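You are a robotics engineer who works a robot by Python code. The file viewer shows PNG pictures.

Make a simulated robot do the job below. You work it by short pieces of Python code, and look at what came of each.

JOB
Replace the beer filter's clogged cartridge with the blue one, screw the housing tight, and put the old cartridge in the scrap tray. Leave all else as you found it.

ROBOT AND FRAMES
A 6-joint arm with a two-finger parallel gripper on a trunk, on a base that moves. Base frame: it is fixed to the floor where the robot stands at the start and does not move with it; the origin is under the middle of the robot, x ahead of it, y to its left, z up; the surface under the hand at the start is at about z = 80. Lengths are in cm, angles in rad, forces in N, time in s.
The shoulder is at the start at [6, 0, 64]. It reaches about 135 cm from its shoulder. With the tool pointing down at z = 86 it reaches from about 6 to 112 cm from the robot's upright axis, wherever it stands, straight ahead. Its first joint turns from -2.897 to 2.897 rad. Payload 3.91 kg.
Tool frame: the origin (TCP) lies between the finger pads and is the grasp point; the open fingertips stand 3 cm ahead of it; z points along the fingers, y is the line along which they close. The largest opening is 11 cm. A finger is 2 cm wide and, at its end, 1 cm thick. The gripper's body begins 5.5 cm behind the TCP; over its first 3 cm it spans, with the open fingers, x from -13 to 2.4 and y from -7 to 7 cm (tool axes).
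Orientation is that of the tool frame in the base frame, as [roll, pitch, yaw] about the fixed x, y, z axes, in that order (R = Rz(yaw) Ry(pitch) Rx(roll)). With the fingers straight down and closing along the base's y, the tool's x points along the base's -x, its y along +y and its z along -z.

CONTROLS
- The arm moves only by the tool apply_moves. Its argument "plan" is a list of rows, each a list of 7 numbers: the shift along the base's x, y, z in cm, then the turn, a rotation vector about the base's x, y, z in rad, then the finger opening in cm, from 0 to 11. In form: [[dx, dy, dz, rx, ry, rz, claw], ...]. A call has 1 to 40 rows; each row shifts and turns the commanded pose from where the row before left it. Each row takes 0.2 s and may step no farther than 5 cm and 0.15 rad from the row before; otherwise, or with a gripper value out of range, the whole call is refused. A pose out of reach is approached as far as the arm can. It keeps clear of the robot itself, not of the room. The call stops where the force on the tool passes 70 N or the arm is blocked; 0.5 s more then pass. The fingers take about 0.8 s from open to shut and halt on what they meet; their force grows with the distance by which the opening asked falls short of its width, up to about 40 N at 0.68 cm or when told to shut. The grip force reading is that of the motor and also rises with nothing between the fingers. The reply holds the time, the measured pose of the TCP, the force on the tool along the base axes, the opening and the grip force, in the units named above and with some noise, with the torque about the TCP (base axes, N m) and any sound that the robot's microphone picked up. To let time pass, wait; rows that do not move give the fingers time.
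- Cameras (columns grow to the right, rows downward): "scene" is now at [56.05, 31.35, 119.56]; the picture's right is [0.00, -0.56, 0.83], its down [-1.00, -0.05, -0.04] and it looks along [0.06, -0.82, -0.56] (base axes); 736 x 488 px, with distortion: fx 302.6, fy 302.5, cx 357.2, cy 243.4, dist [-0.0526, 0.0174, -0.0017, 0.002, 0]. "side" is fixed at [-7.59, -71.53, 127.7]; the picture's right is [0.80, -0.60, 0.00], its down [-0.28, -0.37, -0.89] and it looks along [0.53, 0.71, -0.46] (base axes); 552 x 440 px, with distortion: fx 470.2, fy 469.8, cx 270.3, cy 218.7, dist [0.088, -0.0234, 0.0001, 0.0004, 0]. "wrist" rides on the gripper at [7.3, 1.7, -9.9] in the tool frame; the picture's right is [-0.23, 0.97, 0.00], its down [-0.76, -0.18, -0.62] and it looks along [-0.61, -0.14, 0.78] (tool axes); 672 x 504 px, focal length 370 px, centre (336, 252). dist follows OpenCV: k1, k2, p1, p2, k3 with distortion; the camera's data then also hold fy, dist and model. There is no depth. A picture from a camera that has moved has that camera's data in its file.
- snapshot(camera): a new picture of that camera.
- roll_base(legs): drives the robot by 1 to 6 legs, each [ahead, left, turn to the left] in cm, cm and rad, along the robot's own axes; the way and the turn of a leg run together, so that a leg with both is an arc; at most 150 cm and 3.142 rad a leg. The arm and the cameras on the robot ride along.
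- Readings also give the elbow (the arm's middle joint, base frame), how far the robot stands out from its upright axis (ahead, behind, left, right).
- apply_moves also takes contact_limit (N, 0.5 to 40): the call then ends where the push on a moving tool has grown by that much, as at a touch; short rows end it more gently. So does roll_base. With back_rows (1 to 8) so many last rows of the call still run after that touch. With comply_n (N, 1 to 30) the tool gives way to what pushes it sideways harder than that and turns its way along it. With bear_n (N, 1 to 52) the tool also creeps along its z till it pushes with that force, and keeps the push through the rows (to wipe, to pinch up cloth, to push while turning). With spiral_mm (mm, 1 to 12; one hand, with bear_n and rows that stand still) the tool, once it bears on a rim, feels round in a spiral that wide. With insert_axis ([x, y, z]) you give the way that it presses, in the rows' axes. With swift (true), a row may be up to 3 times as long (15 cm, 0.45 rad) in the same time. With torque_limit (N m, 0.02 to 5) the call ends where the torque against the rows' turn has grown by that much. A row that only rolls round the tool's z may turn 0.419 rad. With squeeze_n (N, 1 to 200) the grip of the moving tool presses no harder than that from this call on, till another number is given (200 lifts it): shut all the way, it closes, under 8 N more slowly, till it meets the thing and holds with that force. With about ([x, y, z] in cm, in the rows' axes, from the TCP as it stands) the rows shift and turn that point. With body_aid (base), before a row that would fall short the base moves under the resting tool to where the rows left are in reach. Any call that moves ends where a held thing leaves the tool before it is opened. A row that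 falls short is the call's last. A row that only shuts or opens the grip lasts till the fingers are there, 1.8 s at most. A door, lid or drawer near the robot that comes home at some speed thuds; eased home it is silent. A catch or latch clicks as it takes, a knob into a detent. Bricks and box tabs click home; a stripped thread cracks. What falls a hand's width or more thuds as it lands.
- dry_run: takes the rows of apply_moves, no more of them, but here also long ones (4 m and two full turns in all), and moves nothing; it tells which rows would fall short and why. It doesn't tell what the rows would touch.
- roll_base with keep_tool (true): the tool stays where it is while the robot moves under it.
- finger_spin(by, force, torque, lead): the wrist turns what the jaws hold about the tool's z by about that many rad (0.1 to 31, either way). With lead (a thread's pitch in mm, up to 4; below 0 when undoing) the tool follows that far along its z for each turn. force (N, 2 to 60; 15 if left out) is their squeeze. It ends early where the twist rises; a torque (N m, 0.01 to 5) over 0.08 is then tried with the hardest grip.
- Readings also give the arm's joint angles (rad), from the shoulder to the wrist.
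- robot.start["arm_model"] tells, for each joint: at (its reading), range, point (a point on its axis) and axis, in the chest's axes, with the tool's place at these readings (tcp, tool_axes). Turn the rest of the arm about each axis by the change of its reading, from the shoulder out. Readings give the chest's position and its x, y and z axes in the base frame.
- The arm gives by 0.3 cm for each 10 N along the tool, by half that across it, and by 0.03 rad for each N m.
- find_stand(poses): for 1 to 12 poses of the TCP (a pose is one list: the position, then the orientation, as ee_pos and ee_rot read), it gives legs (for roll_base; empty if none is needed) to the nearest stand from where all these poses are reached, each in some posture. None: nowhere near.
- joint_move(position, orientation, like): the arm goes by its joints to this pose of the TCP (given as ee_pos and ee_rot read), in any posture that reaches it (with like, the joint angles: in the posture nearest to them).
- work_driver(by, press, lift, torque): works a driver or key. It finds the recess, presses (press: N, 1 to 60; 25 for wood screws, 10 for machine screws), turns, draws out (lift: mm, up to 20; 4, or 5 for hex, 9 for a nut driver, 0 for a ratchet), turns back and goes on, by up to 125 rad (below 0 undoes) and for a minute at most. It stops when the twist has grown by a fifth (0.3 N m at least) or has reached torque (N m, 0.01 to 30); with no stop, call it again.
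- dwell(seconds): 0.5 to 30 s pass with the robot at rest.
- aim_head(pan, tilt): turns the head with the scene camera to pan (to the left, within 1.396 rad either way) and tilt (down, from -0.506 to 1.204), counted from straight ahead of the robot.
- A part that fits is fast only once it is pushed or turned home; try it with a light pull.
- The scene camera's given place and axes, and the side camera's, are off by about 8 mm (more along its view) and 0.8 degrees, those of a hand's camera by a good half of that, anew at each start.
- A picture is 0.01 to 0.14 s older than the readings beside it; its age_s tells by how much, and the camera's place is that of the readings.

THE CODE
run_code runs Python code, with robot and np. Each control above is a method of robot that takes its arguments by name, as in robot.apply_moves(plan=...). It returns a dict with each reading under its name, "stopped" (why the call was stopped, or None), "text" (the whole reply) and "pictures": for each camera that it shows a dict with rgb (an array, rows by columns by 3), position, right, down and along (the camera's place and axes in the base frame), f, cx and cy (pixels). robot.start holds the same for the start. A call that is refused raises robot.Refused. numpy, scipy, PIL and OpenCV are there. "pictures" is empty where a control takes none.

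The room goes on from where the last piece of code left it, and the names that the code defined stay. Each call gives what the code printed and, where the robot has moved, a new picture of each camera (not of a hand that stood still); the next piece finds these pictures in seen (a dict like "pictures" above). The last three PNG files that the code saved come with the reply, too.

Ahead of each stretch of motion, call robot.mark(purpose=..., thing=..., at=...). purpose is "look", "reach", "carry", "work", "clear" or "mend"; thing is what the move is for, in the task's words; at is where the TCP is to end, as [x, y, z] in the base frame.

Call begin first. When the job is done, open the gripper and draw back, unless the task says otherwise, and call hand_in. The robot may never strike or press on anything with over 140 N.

Request:
begin()

```text
The code runs in /workdir/runs/start0.
clock: 0.0
ee_pos: [44.48, 39.57, 112.03]
ee_rot: [3.141, -0.003, -3.142]
ft_force: [0.9, 0.5, -0.1]
moment: [-0.01, -0.04, -0.03]
width: 11.0
grasp_force: 0.0
joint angles: [-0.801, -0.066, 0.0, 1.55, 0.0, 1.656, 0.801]
elbow: [6.55, 0.45, 123.38]
robot x, y, heading: [-0.24, 0.29, 0.001]
stands out: [57.6, 30.5, 46.5, 30.5]
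chest position: [6.16, 0.03, 63.84]
chest axes: [[1.0, 0.0, -0.0022], [0.0, 1.0, -0.0012], [0.0022, 0.0012, 1.0]]
head pan, tilt: [-0.972, -0.065]
at 0 s; pictures: scene, wrist, side
```

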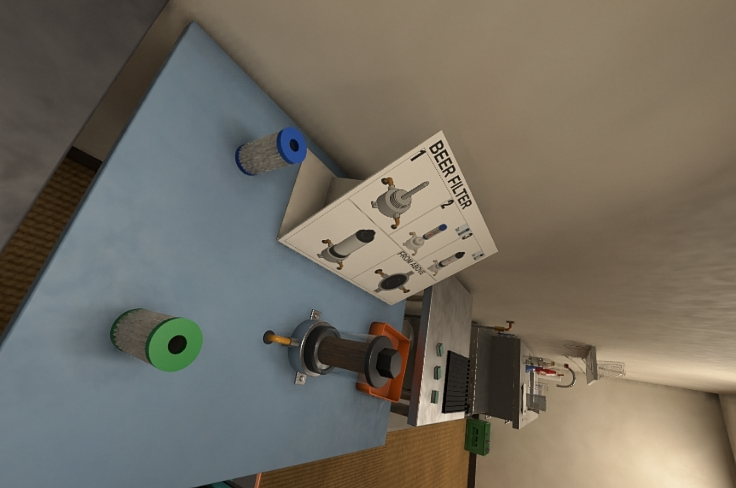

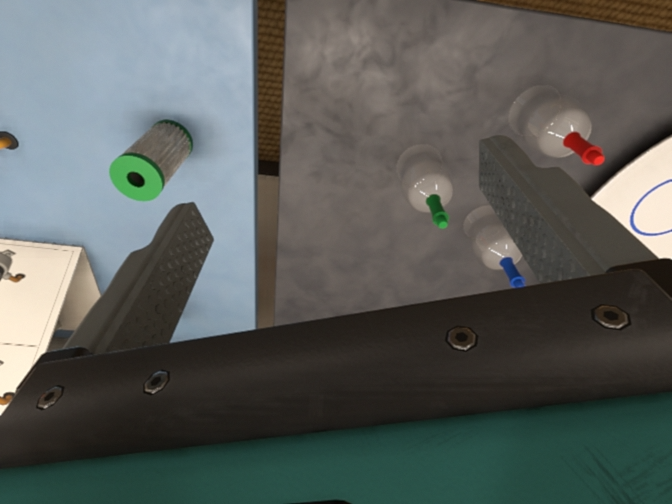

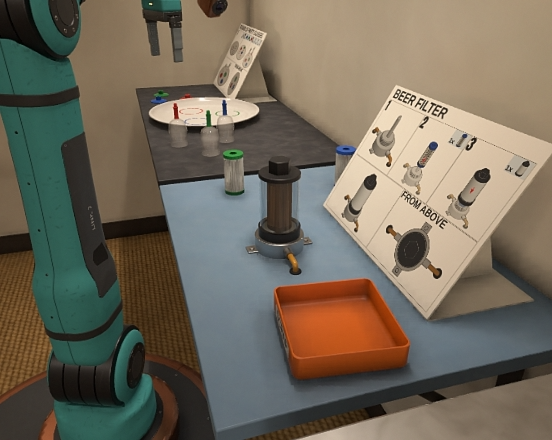

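```python
from PIL import Image
import cv2
print(robot.start.keys())
P=robot.start['pictures']
for k,v in P.items():
    print(k,{a:b for a,b in v.items() if a!='rgb'})
print(robot.start['arm_model'])
def crop(p,box,s,name,rot=0):
    im=Image.fromarray(np.asarray(p['rgb']).astype(np.uint8)).crop(box)
    im=im.resize((int(im.width*s),int(im.height*s)),Image.LANCZOS)
    if rot: im=im.rotate(rot,expand=True)
    im.save(name)
crop(P['side'],(320,70,552,330),4.5,'a.png')
crop(P['scene'],(250,110,520,420),4,'b.png',90)
crop(P['side'],(210,135,370,285),6,'c.png')
```

```text
dict_keys(['stopped', 'text', 'clock', 'ee_pos', 'ee_rot', 'ft_force', 'moment', 'width', 'grasp_force', 'joint angles', 'elbow', 'robot x, y, heading', 'stands out', 'chest position', 'chest axes', 'head pan, tilt', 'pictures', 'arm_model'])
scene {'position': array([ 56.05,  31.35, 119.56]), 'right': array([ 7.000e-04, -5.634e-01,  8.262e-01]), 'down': array([-0.998 , -0.0531, -0.0353]), 'along': array([ 0.0638, -0.8245, -0.5623]), 'f': 302.6, 'cx': 357.2, 'cy': 243.4, 'fy': 302.5, 'dist': array([-0.0526,  0.0174, -0.0017,  0.002 ,  0.    ]), 'model': 'radial', 'age_s': 0.029}
wrist {'position': array([ 37.27,  41.34, 122.03]), 'right': array([ 2.287e-01,  9.735e-01, -5.000e-04]), 'down': array([ 0.7619, -0.1786,  0.6225]), 'along': array([ 0.606 , -0.1428, -0.7826]), 'f': 370.3, 'cx': 336.0, 'cy': 252.0, 'age_s': 0.047}
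side {'position': array([ -7.59, -71.53, 127.7 ]), 'right': array([ 0.7991, -0.6012,  0.    ]), 'down': array([-0.2776, -0.369 , -0.887 ]), 'along': array([ 0.5333,  0.7088, -0.4618]), 'f': 470.2, 'cx': 270.3, 'cy': 218.7, 'fy': 469.8, 'dist': array([ 0.088 , -0.0234,  0.0001,  0.0004,  0.    ]), 'model': 'radial', 'age_s': 0.063}
{'at': [-0.80111, -0.06632, 0.0, 1.55003, -0.00052, 1.65684, 0.80111], 'range': [[-2.86234, 2.86234], [-1.46608, 2.05949], [0.0, 0.0], [0.03491, 2.56563], [-2.86234, 2.86234], [-2.00713, 2.00713], [-3.00197, 3.00197]], 'point': [[-0.11, -0.06, -14.93], [-0.14, -0.08, 0.07], [-1.0, -0.95, 17.81], [0.21, 0.34, 59.52], [12.06, 12.57, 65.69], [37.85, 39.18, 69.02], [37.87, 39.19, 62.02]], 'axis': [[0.0022, 0.0012, -1.0], [-0.7181, 0.696, -0.0007], [0.0, 0.0, 0.0], [-0.7181, 0.696, -0.0007], [0.6931, 0.7153, 0.0894], [-0.718, 0.696, -0.0013], [0.0034, 0.0017, -1.0]], 'slides': [False, False, False, False, False, False, False], 'tcp': [37.92, 39.22, 48.52], 'tool_axes': [[-1.0, 0.0001, -0.0034], [0.0, 1.0, 0.0017], [0.0034, 0.0017, -1.0]]}
at 0 s; pictures: a.png, b.png, c.png
```

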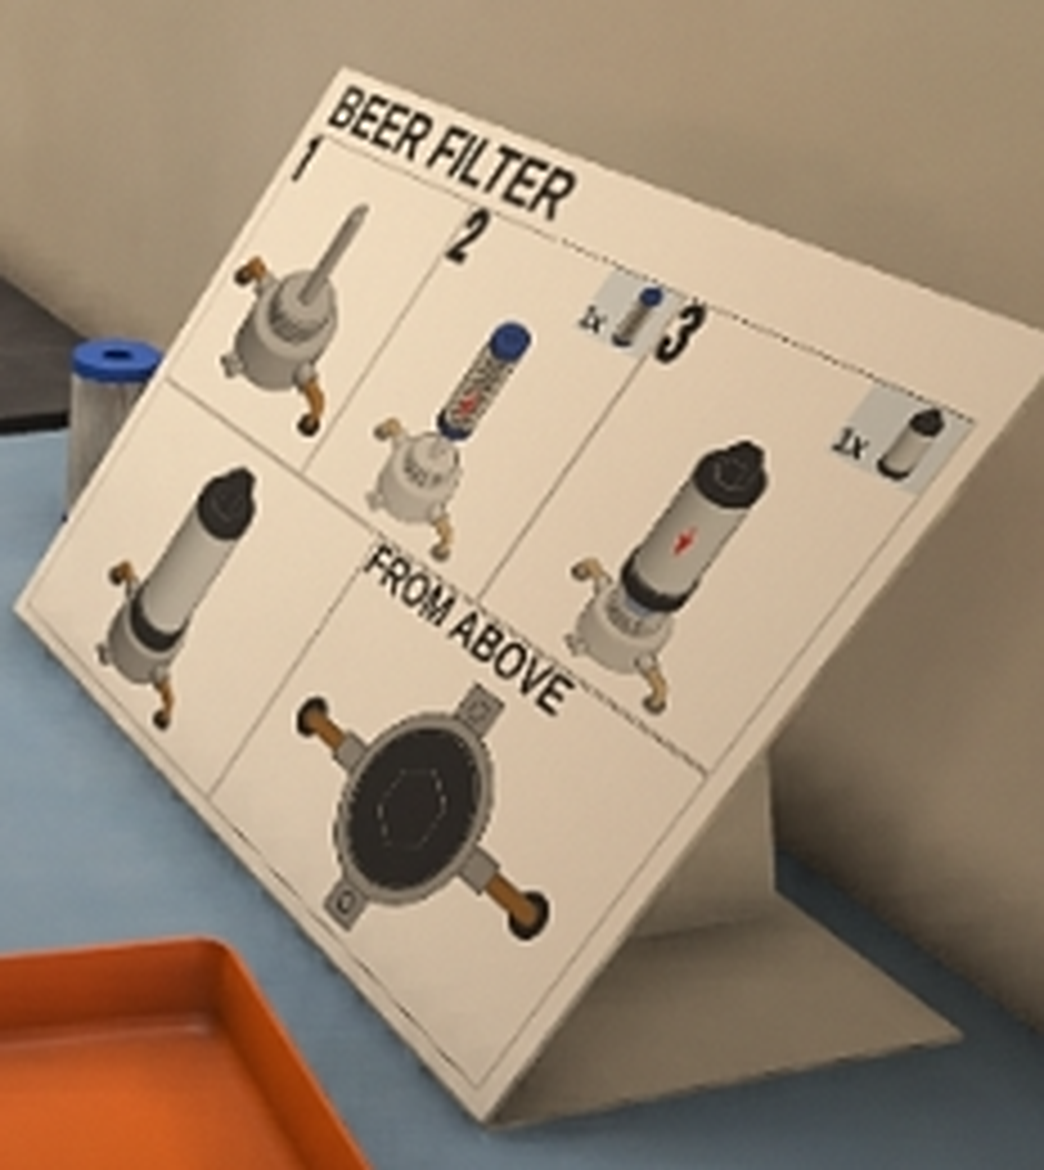

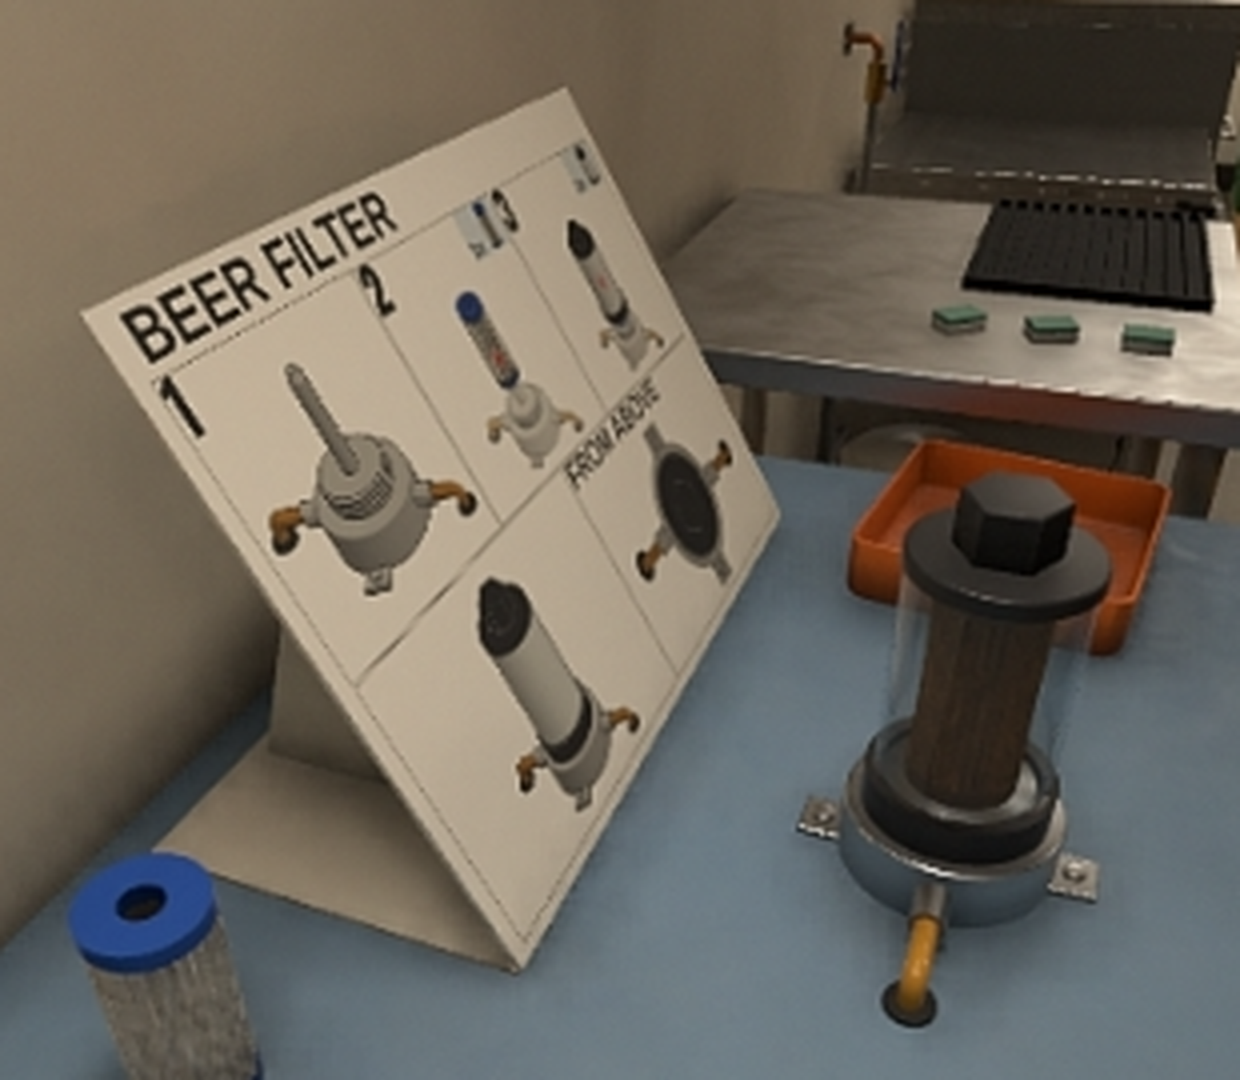

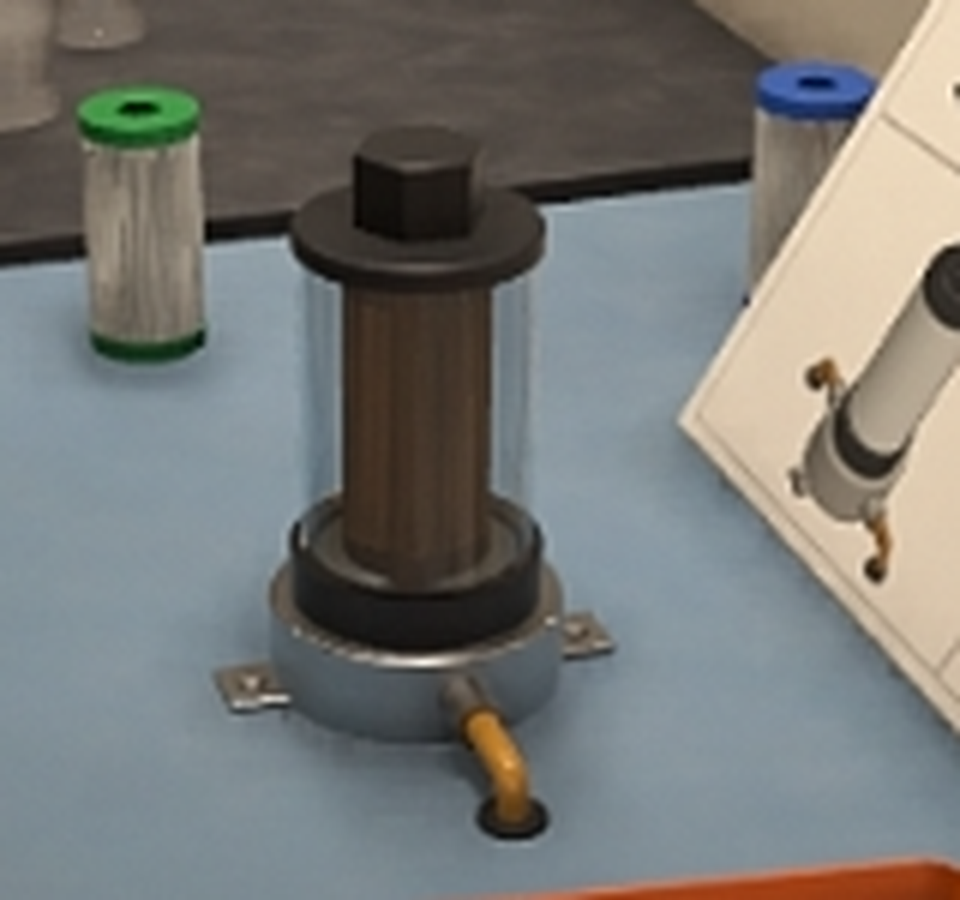

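```python
from scipy.spatial.transform import Rotation as Rot
def KD(p):
    K=np.array([[p['f'],0,p['cx']],[0,p.get('fy',p['f']),p['cy']],[0,0,1.]])
    D=np.array(p.get('dist',np.zeros(5)),float)
    return K,D
def ray(p,uv):
    K,D=KD(p)
    x=cv2.undistortPoints(np.array([[uv]],float),K,D)[0,0]
    d=x[0]*np.array(p['right'])+x[1]*np.array(p['down'])+np.array(p['along'])
    return np.array(p['position'],float),d/np.linalg.norm(d)
def proj(p,X):
    K,D=KD(p)
    X=np.atleast_2d(np.array(X,float))-p['position']
    R=np.array([p['right'],p['down'],p['along']])
    return cv2.projectPoints((X@R.T).reshape(-1,1,3),np.zeros(3),np.zeros(3),K,D)[0].reshape(-1,2)
def tri(*obs):
    A=np.zeros((3,3));b=np.zeros(3);rs=[]
    for p,uv in obs:
        o,d=ray(p,uv);M=np.eye(3)-np.outer(d,d);A+=M;b+=M@o;rs.append((o,M))
    X=np.linalg.solve(A,b)
    return X.round(2),[round(float(np.linalg.norm(M@(X-o))),2) for o,M in rs]
def onz(p,uv,z):
    o,d=ray(p,uv);return (o+d*(z-o[2])/d[2]).round(2)
def gcrop(p,box,s,name,step=10,gam=1):
    from PIL import ImageDraw
    a=np.asarray(p['rgb']).astype(float)
    a=255*(a/255)**gam
    im=Image.fromarray(a.astype(np.uint8)).crop(box)
    im=im.resize((int(im.width*s),int(im.height*s)),Image.BICUBIC)
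    d=ImageDraw.Draw(im)
    for u in range((box[0]//step+1)*step,box[2],step):
        x=(u-box[0]+.5)*s; d.line([(x,0),(x,8)],fill=(255,255,0)); d.text((x+2,8),str(u),fill=(255,255,0))
        for v in range((box[1]//step+1)*step,box[3],step):
            y=(v-box[1]+.5)*s; d.point([(x,y),(x+1,y),(x,y+1),(x+1,y+1)],fill=(255,255,0))
    for v in range((box[1]//step+1)*step,box[3],step):
        y=(v-box[1]+.5)*s; d.line([(0,y),(8,y)],fill=(255,255,0)); d.text((10,y-5),str(v),fill=(255,255,0))
    im.save(name)
S0,W0,D0=P['scene'],P['wrist'],P['side']
gcrop(S0,(255,295,415,405),7,'a.png',gam=.7)
gcrop(D0,(235,145,325,285),7,'b.png',gam=.7)
gcrop(S0,(225,115,325,185),9,'c.png',gam=.7)
print('green top',tri((S0,(177,344)),(W0,(135.5,179)),(D0,(232.7,152.5))))
print('blue top',tri((S0,(294,146)),(D0,(345.3,148.3))))
print('hex top',tri((S0,(396,363)),(D0,(279,159))))
```

```text
green top (array([48.84, 18.38, 90.24]), [0.57, 0.58, 0.1])
blue top (array([71.52,  3.82, 90.57]), [0.01, 0.01])
hex top (array([41.08, -9.51, 98.62]), [0.07, 0.07])
at 0 s; pictures: a.png, b.png, c.png
```

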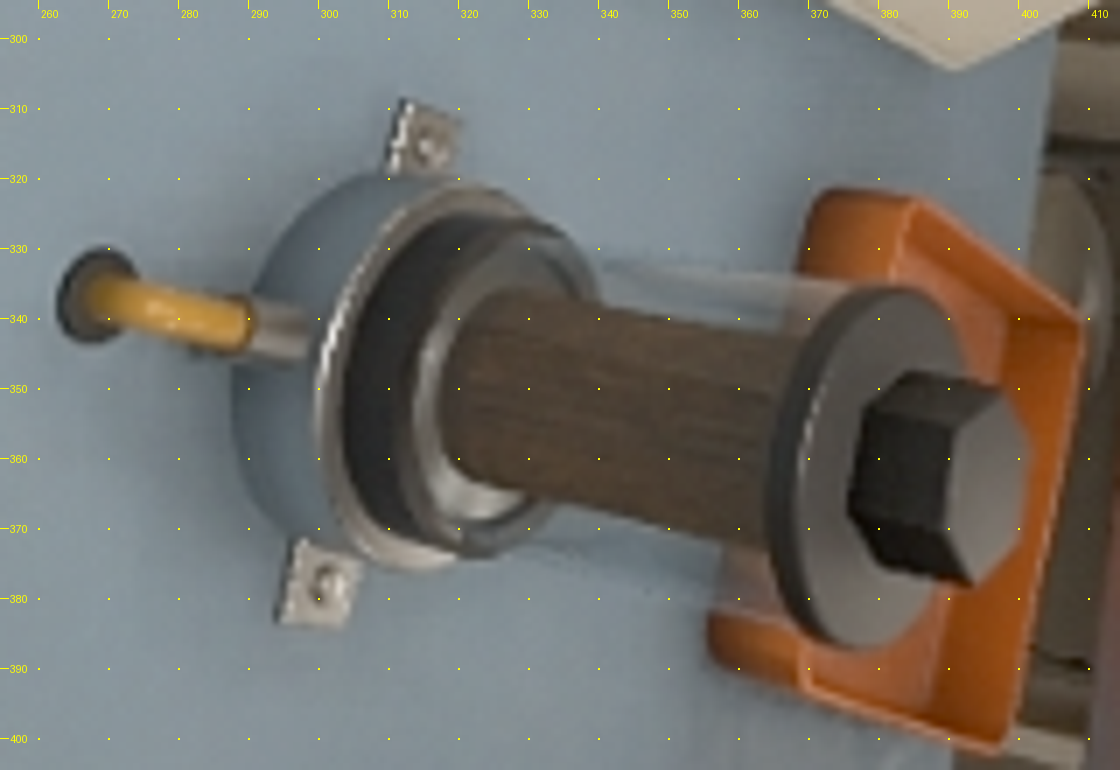

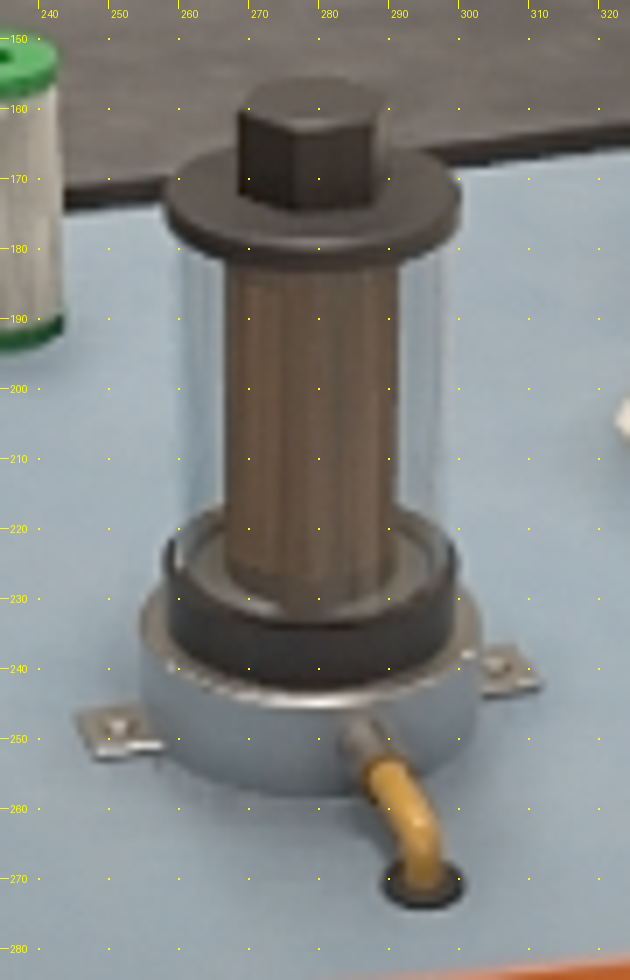

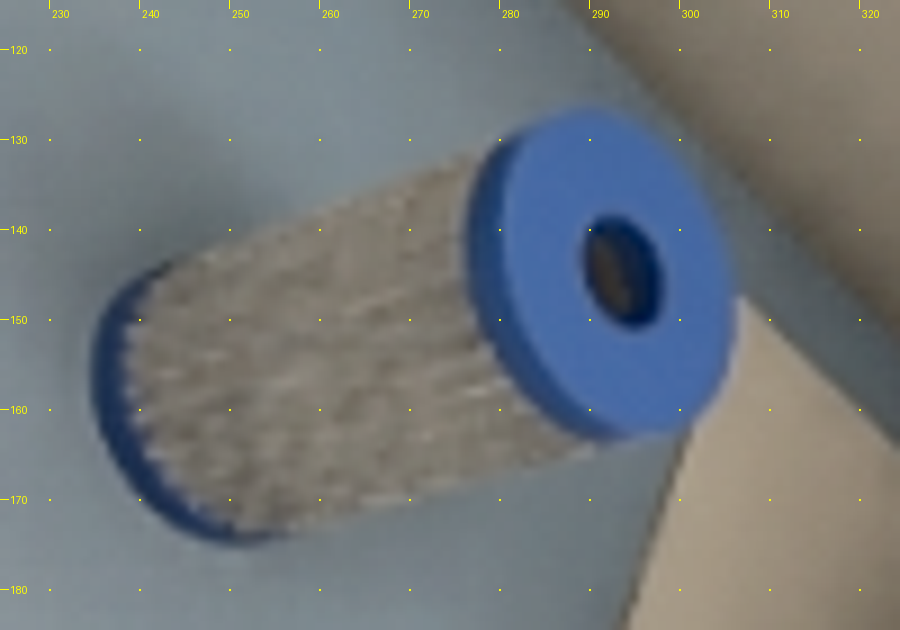

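```python
print('bolt1',tri((S0,(315.4,315.2)),(D0,(305.8,239.5))))
print('bolt2',tri((S0,(300.7,378.2)),(D0,(251.4,248.2))))
print('card TL',tri((S0,(441.5,130)),(D0,(396,85))))
print('card BL',tri((S0,(277.5,239.5)),(D0,(323,205))))
print('card BR',tri((S0,(390.7,304.5)),(D0,(428,319.5))))
print('card TR at z',onz(S0,(497.5,251.5),106))
for uv in [(274,287),(372,280),(410,345),(289,361)]: print('tray rim',onz(D0,uv,84))
for uv in [(385,323),(409,340),(398,402),(369,393)]: print('tray rim s',onz(S0,uv,84))
for uv in [(160,184),(215,432),(330,167)]: print('table',onz(D0,uv,80))
for uv in [(192,21),(0,348),(386,445),(406,302)]: print('table s',onz(S0,uv,80))
for uv in [(391,351.5),(389.8,365),(393,378),(399,372.5),(401.5,360),(397,349.5)]: print('hex s',onz(S0,uv,98.6))
for uv in [(268.4,160.7),(276.3,163.3),(287.6,162.3),(289.6,158.3),(282,155.3),(272,156)]: print('hex d',onz(D0,uv,98.6))
def circ(c,r,z,n=60):
    t=np.linspace(0,2*np.pi,n);return np.c_[c[0]+r*np.cos(t),c[1]+r*np.sin(t),np.full(n,z)]
def overlay(p,box,s,name,curves,gam=.7):
    from PIL import ImageDraw
    a=255*(np.asarray(p['rgb']).astype(float)/255)**gam
    im=Image.fromarray(a.astype(np.uint8)).crop(box)
    im=im.resize((int(im.width*s),int(im.height*s)),Image.BICUBIC)
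    d=ImageDraw.Draw(im)
    for c in curves:
        q=(proj(p,c)-box[:2]+.5)*s
        d.line([tuple(x) for x in q],fill=(255,0,0),width=1)
    im.save(name)
c=(41.1,-9.5)
cur=[circ(c,1.9,98.6),circ(c,1.9,96.4),circ(c,3.8,96.4),circ(c,3.9,85.4),circ(c,3.9,83.3),circ(c,4.7,83.3),circ(c,4.7,80.2),circ(c,2.3,85)]
overlay(S0,(255,295,415,405),7,'a.png',cur)
overlay(D0,(235,145,325,285),7,'b.png',cur)
overlay(S0,(225,115,325,185),9,'c.png',[circ((71.6,3.8),2.3,90.5),circ((71.6,3.8),.75,90.5),circ((71.6,3.8),2.3,80.2)])
```

```text
bolt1 (array([ 46.34, -11.33,  81.09]), [0.12, 0.12])
bolt2 (array([35.86, -7.54, 81.09]), [0.13, 0.13])
card TL (array([ 73.6 ,  -7.01, 106.82]), [0.1, 0.1])
card BL (array([59.81, -1.86, 81.13]), [0.01, 0.01])
card BR (array([ 45.03, -40.69,  81.31]), [0.11, 0.11])
card TR at z [ 58.87 -52.04 106.  ]
tray rim [ 29.36 -23.39  84.  ]
tray rim [ 43.1  -31.26  84.  ]
tray rim [ 35.91 -44.28  84.  ]
tray rim [ 21.29 -37.08  84.  ]
tray rim s [ 41.69 -32.55  84.  ]
tray rim s [ 34.84 -46.01  84.  ]
tray rim s [ 20.51 -39.22  84.  ]
tray rim s [ 27.68 -25.33  84.  ]
table [36.57 33.86 80.  ]
table [ 10.05 -37.39  80.  ]
table [79.45 16.58 80.  ]
table s [88.4  13.01 80.  ]
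table s [48.59 27.76 80.  ]
table s [  7.82 -40.09  80.  ]
table s [ 44.23 -52.74  80.  ]
hex s [43.19 -8.07 98.6 ]
hex s [41.35 -7.69 98.6 ]
hex s [39.19 -8.66 98.6 ]
hex s [ 39.41 -10.61  98.6 ]
hex s [ 41.07 -11.48  98.6 ]
hex s [43.03 -9.98 98.6 ]
hex d [39.   -9.05 98.6 ]
hex d [ 39.33 -10.89  98.6 ]
hex d [ 41.2  -11.69  98.6 ]
hex d [ 42.73 -10.35  98.6 ]
hex d [42.62 -8.31 98.6 ]
hex d [40.95 -7.52 98.6 ]
at 0 s; pictures: a.png, b.png, c.png
```

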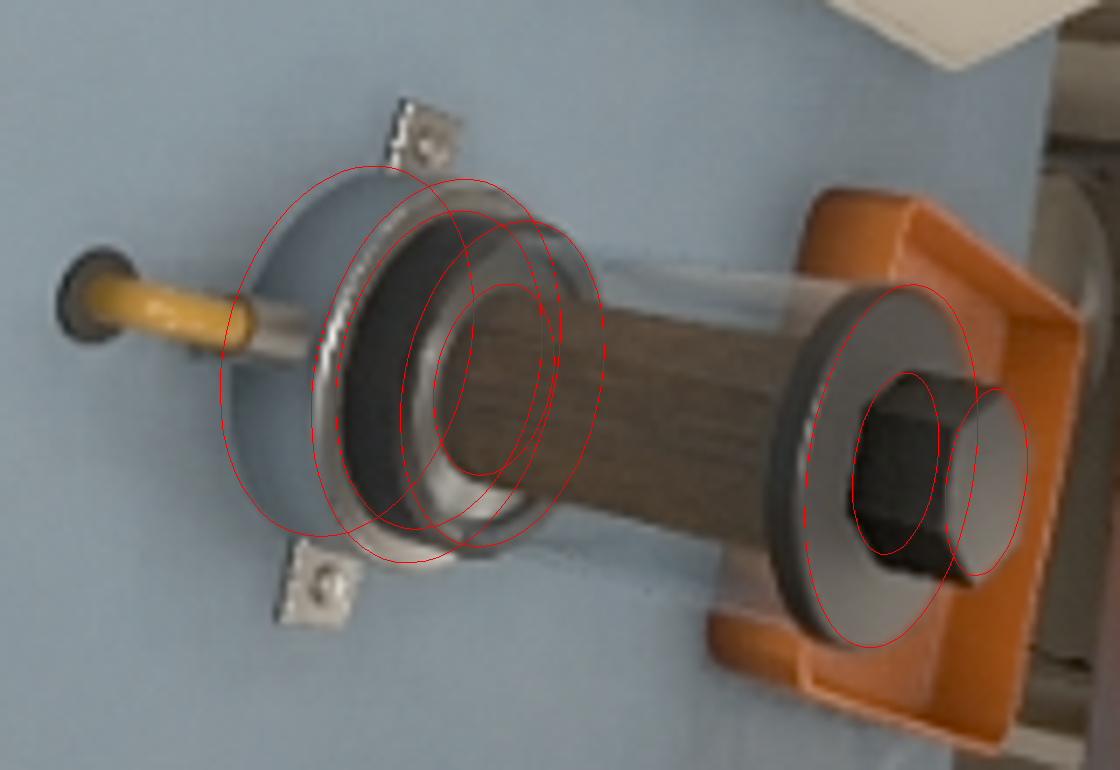

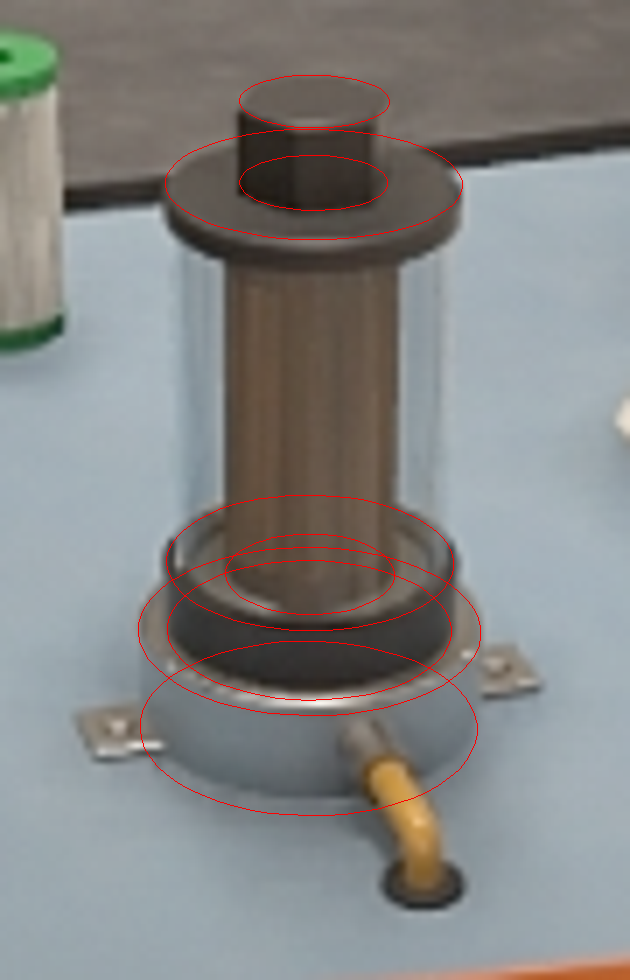

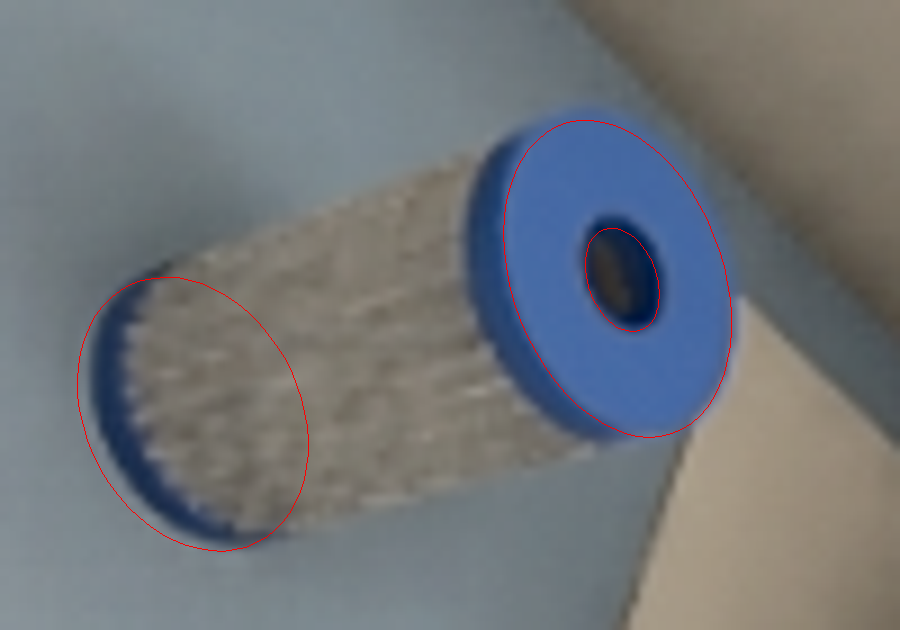

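```python
gcrop(D0,(120,0,260,80),7,'a.png',gam=.7)
def Rt(phi): return Rot.from_euler('z',phi)*Rot.from_matrix(np.diag([-1,1,-1.]))
last=robot.start
def state(r):
    return np.array(r['ee_pos'],float),Rot.from_euler('xyz',r['ee_rot'])
p0,R0=state(last)
print((Rt(0)*R0.inv()).as_rotvec())
for k in ['scene','wrist']:
    print(k,R0.inv().apply(P[k]['position']-p0))
for ph in [-145,-85]:
    r=robot.dry_run(plan=[[*(np.array([41.1,-9.5,108])-p0),0,0,np.radians(ph),7],[0,0,-9,0,0,0,7],[0,0,0,0,0,np.radians(150),7],[0,0,0,0,0,np.radians(155-ph-150),7],[0,0,15,0,0,0,7]])
    print(r['text'])
```

```text
[-0.00059326 -0.00299988  0.00040824]
scene [-11.55070538  -8.21080164  -7.5695536 ]
wrist [ 7.24068791  1.77297626 -9.97727386]
every row is in reach
every row is in reach
at 0 s; pictures: scene, wrist, side, a.png
```

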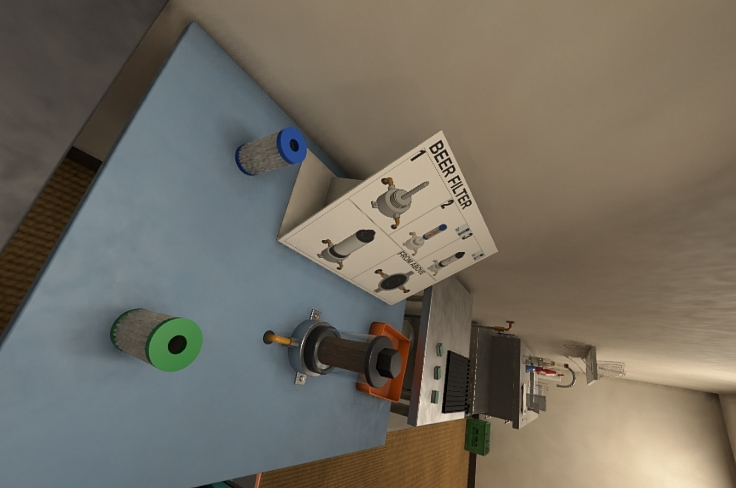

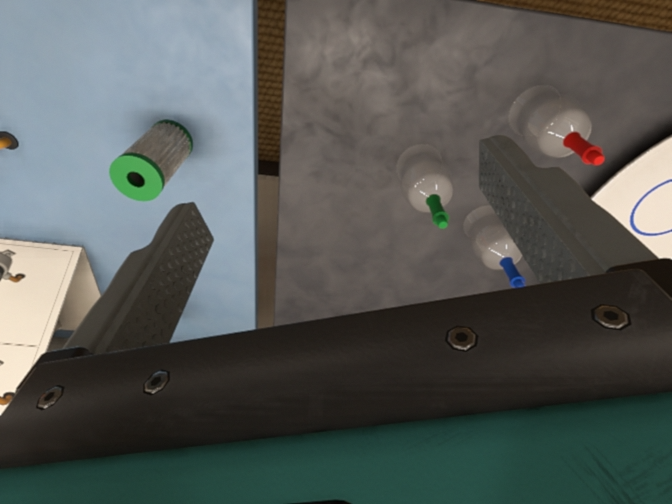

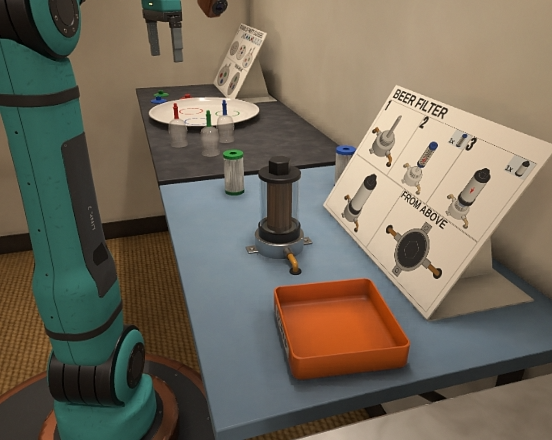

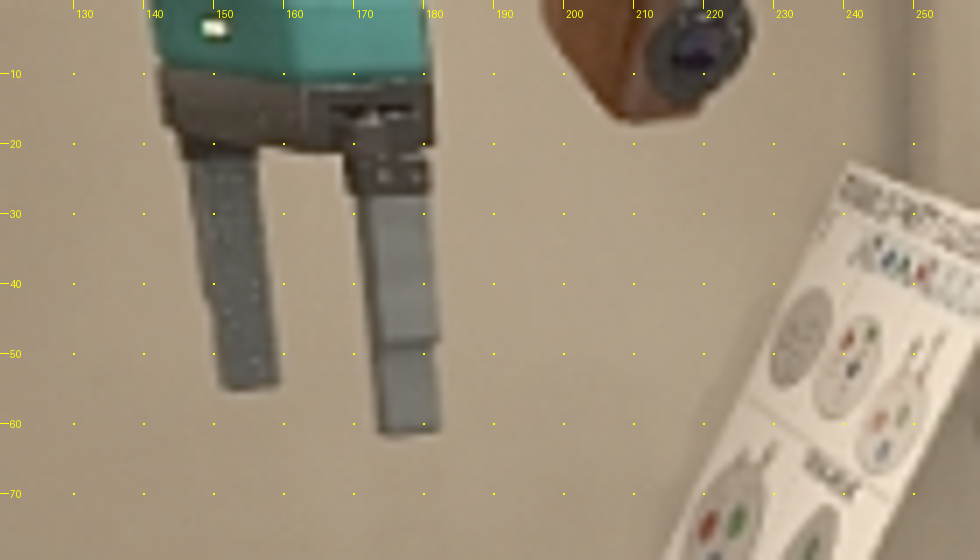

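```python
def phi_of(r,near=None):
    R=Rot.from_euler('xyz',r['ee_rot']).as_matrix()
    a=np.arctan2(-R[1,0],-R[0,0])
    j=r['joint angles']; n=-j[0]-j[6]
    return a+2*np.pi*np.round((n-a)/(2*np.pi))
def show(r):
    p,R=state(r); ph=phi_of(r)
    print('t',r['clock'],'pos',p,'phi %.1f'%np.degrees(ph),'tilt',(R*Rt(ph).inv()).as_rotvec().round(4)[:2],'F',r['ft_force'],'M',r['moment'],'w',r['width'],'g',r['grasp_force'],'stop',r['stopped'])
    for l in r['text'].split('\n'):
        if not l.split(':')[0] in ('clock','ee_pos','ee_rot','ft_force','moment','width','grasp_force','elbow','robot x, y, heading','stands out','chest position','chest axes','head pan, tilt','joint angles'): print('   >',l)
def path_rows(wps,step=3.5,rstep=0.13,blend=3.0,level=True):
    # wps: (x,y,z,phi_deg,width); rounded corners, eased ends
    p,R=state(last); ph=phi_of(last)
    Q=np.array([[*p,ph,cw]]+[[w[0],w[1],w[2],np.radians(w[3]),w[4]] for w in wps])
    pts=[Q[0]]
    for i in range(1,len(Q)-1):
        a,b,c=Q[i-1],Q[i],Q[i+1]
        la,lc=np.linalg.norm((a-b)[:3]),np.linalg.norm((c-b)[:3])
        A=b+(a-b)*min(.5,blend/max(la,1e-6));C=b+(c-b)*min(.5,blend/max(lc,1e-6))
        for t in np.linspace(0,1,12): pts.append((1-t)**2*A+2*t*(1-t)*b+t*t*C)
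    pts.append(Q[-1]);pts=np.array(pts)
    d=np.diff(pts,axis=0)
    s=np.r_[0,np.cumsum(np.maximum(np.linalg.norm(d[:,:3],axis=1)/step,np.abs(d[:,3])/rstep)+1e-9)]
    n=1
    while True:
        v=np.minimum(1,np.minimum(np.arange(1,n+1),np.arange(n,0,-1))*0.4)
        if v.sum()>=s[-1]: break
        n+=1
    ss=np.r_[0,np.cumsum(v)]/v.sum()*s[-1]
    X=np.array([np.interp(ss,s,pts[:,k]) for k in range(5)]).T
    tilt=(R*Rt(ph).inv()).as_rotvec()
    rows=[]
    for i in range(1,n+1):
        if level:
            Ra=Rot.from_rotvec(tilt*(1-(i-1)/n))*Rt(X[i-1,3]);Rb=Rot.from_rotvec(tilt*(1-i/n))*Rt(X[i,3])
            rv=(Rb*Ra.inv()).as_rotvec()
        else: rv=[0,0,X[i,3]-X[i-1,3]]
        rows.append([float(x) for x in [*(X[i,:3]-X[i-1,:3]),*rv,np.clip(X[i,4],0,11)]])
    return rows
def run(rows,quiet=False,**kw):
    global last,cw
    last=robot.apply_moves(plan=rows,**kw); cw=rows[-1][6]
    if not quiet: show(last)
    return last
cw=11.
robot.mark(purpose='reach',thing='filter housing',at=[41.1,-9.5,99.5])
rows=path_rows([(41.1,-9.5,105,-145,7)],step=4)
print(len(rows))
r=run(rows); print(r['joint angles'],r['head pan, tilt'])
p,R=state(r)
for k in ['scene','wrist']:
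    print(k,r['pictures'][k]['position'],R.inv().apply(r['pictures'][k]['position']-p))
```

```text
22
t 5.5 pos [ 40.89  -9.66 105.39] phi -145.0 tilt [-0.001   0.0042] F [-0.5, 0.0, -0.8] M [0.03, 0.02, -0.01] w 7.1 g 0.0 stop None
   > joints allow a turn about the tool's z of: [0.698, -5.236]
[0.272, -0.394, 0.0, 1.95, -0.002, 1.588, 2.258] [-0.972, -0.065]
Traceback (most recent call last):
  File "code5", line 53, in <module>
    print(k,r['pictures'][k]['position'],R.inv().apply(r['pictures'][k]['position']-p))
            ~~~~~~~~~~~~~^^^
KeyError: 'scene'
at 6 s; pictures: scene, wrist, side
```

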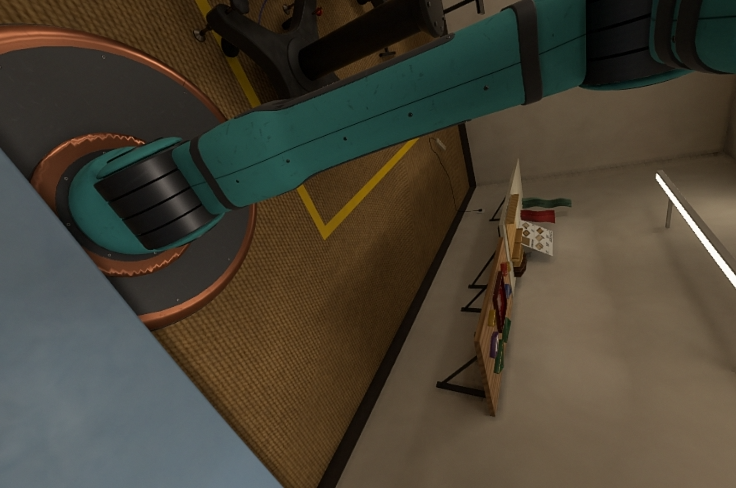

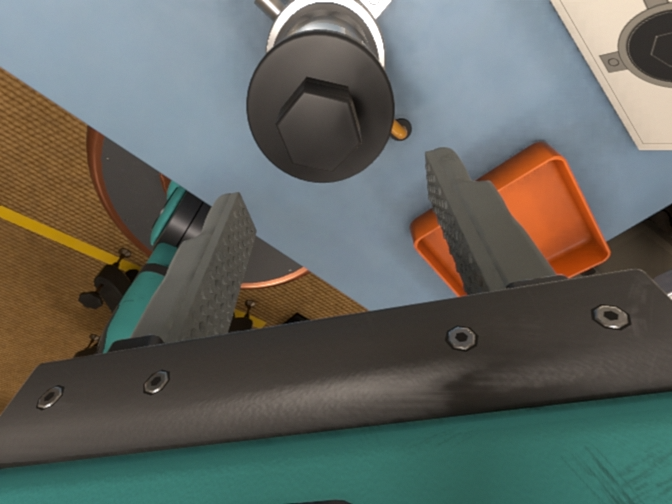

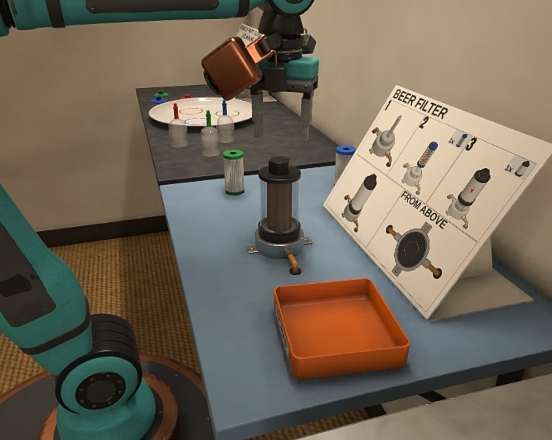

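```python
print(last['pictures'].keys())
S1,W1,D1=seen['scene'],seen['wrist'],seen['side']; r1=last
p,R=state(last)
for k in ['scene','wrist']:
    print(k,seen[k]['position'],R.inv().apply(seen[k]['position']-p))
def fingers(r,w=None):
    p,R=state(r); w=r['width'] if w is None else w
    out=[]
    for s in (-1,1):
        out.append(p+R.apply([[-1,s*w/2,-2],[-1,s*w/2,3],[1,s*w/2,3],[1,s*w/2,-2]]))
        out.append(p+R.apply([[-1,s*w/2,3],[-1,s*(w/2+1),3],[1,s*(w/2+1),3],[1,s*w/2,3]]))
    return out
cur=[circ(c,2.08,98.6),circ(c,3.8,96.4),circ(c,4.7,83.3)]+fingers(last)
overlay(W1,(200,0,480,260),4,'a.png',cur)
overlay(D1,(235,80,325,200),8,'b.png',cur)
gcrop(W1,(235,0,425,200),6,'c.png',gam=.6)
```

```text
dict_keys([])
scene [ 26.68  -9.75 112.86] [-11.72047027  -8.09018531  -7.41030217]
wrist [ 48.09  -6.85 115.25] [ 7.46989813  1.8131915  -9.89285896]
at 6 s; pictures: a.png, b.png, c.png
```

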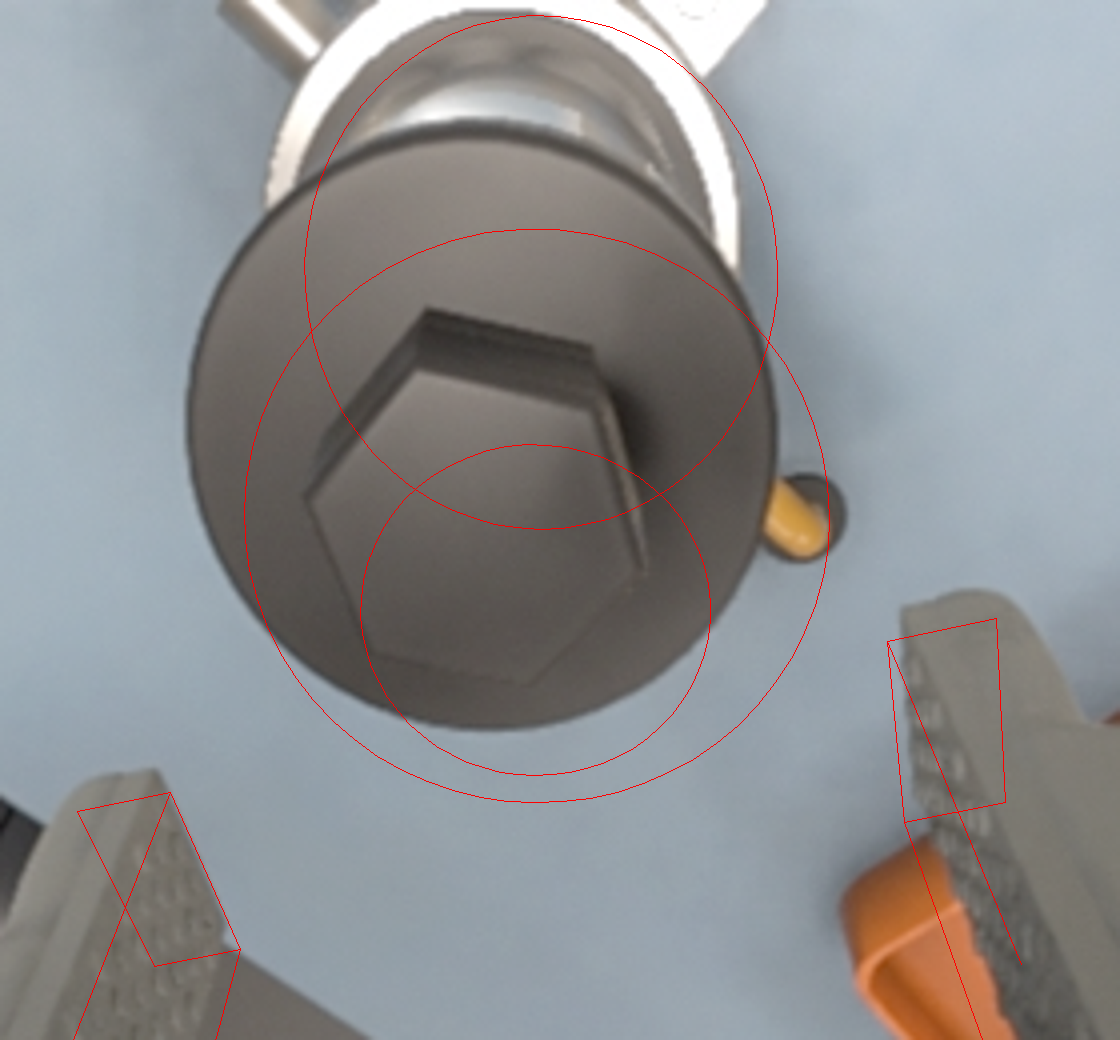

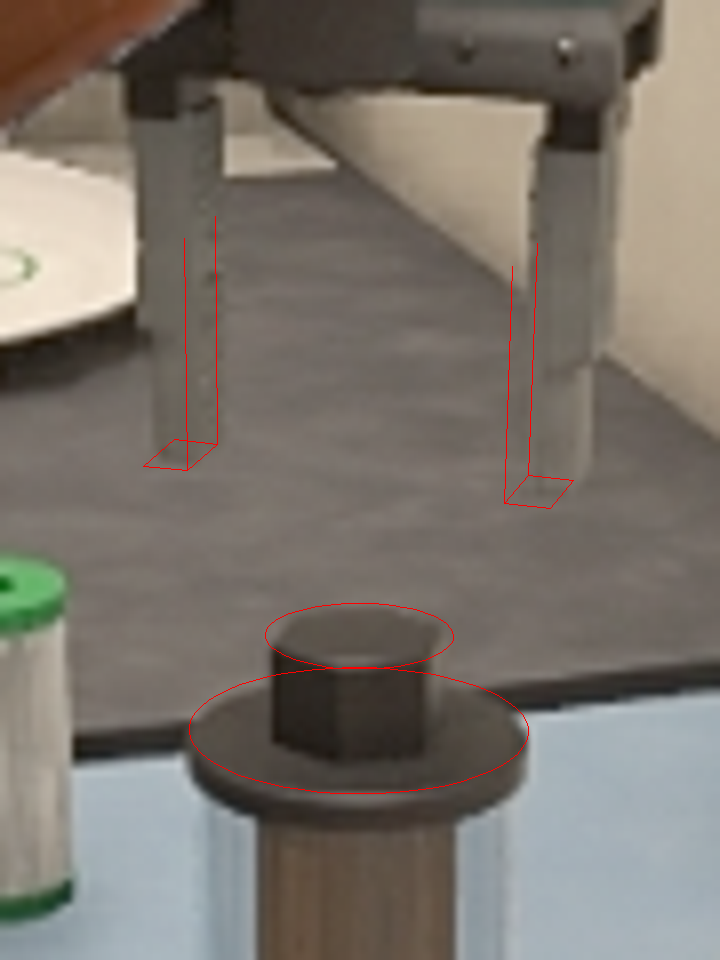

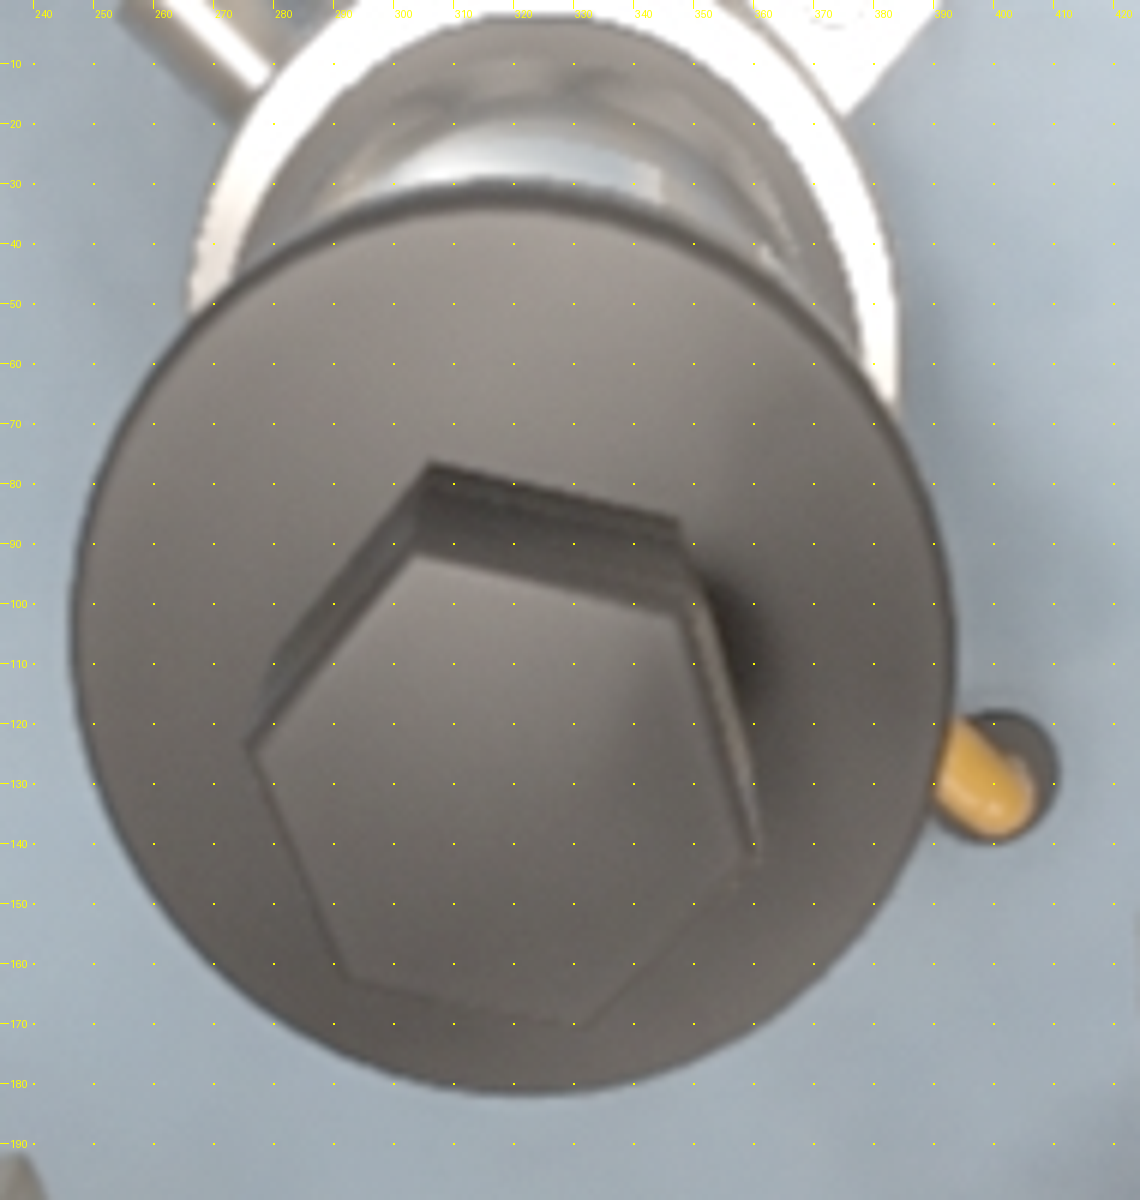

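```python
ims=[]
for i in range(4):
    s=robot.snapshot(camera='wrist'); print({k:v for k,v in s.items() if k not in('pictures','text')}, s['pictures']['wrist']['position'],s['pictures']['wrist']['along'])
def avg(cam,n=5):
    L=[robot.snapshot(camera=cam)['pictures'][cam] for i in range(n)]
    o=dict(L[0])
    for k in ('rgb','position','right','down','along'): o[k]=np.mean([np.asarray(l[k],float) for l in L],axis=0)
    return o
W1=avg('wrist');D1=avg('side')
gcrop(W1,(190,130,490,300),4,'a.png',gam=.6)
gcrop(W0,(150,110,540,290),3.5,'b.png',gam=.6)
gcrop(D1,(240,85,325,150),12,'c.png',gam=.8)
```

```text
{'stopped': None, 'taken': ''} [ 48.09  -6.85 115.25] [-0.5823 -0.2329 -0.7789]
{'stopped': None, 'taken': ''} [ 48.09  -6.85 115.25] [-0.5823 -0.2329 -0.7789]
{'stopped': None, 'taken': ''} [ 48.09  -6.85 115.25] [-0.5823 -0.2329 -0.7789]
{'stopped': None, 'taken': ''} [ 48.09  -6.85 115.25] [-0.5823 -0.2329 -0.7789]
at 6 s; pictures: a.png, b.png, c.png
```

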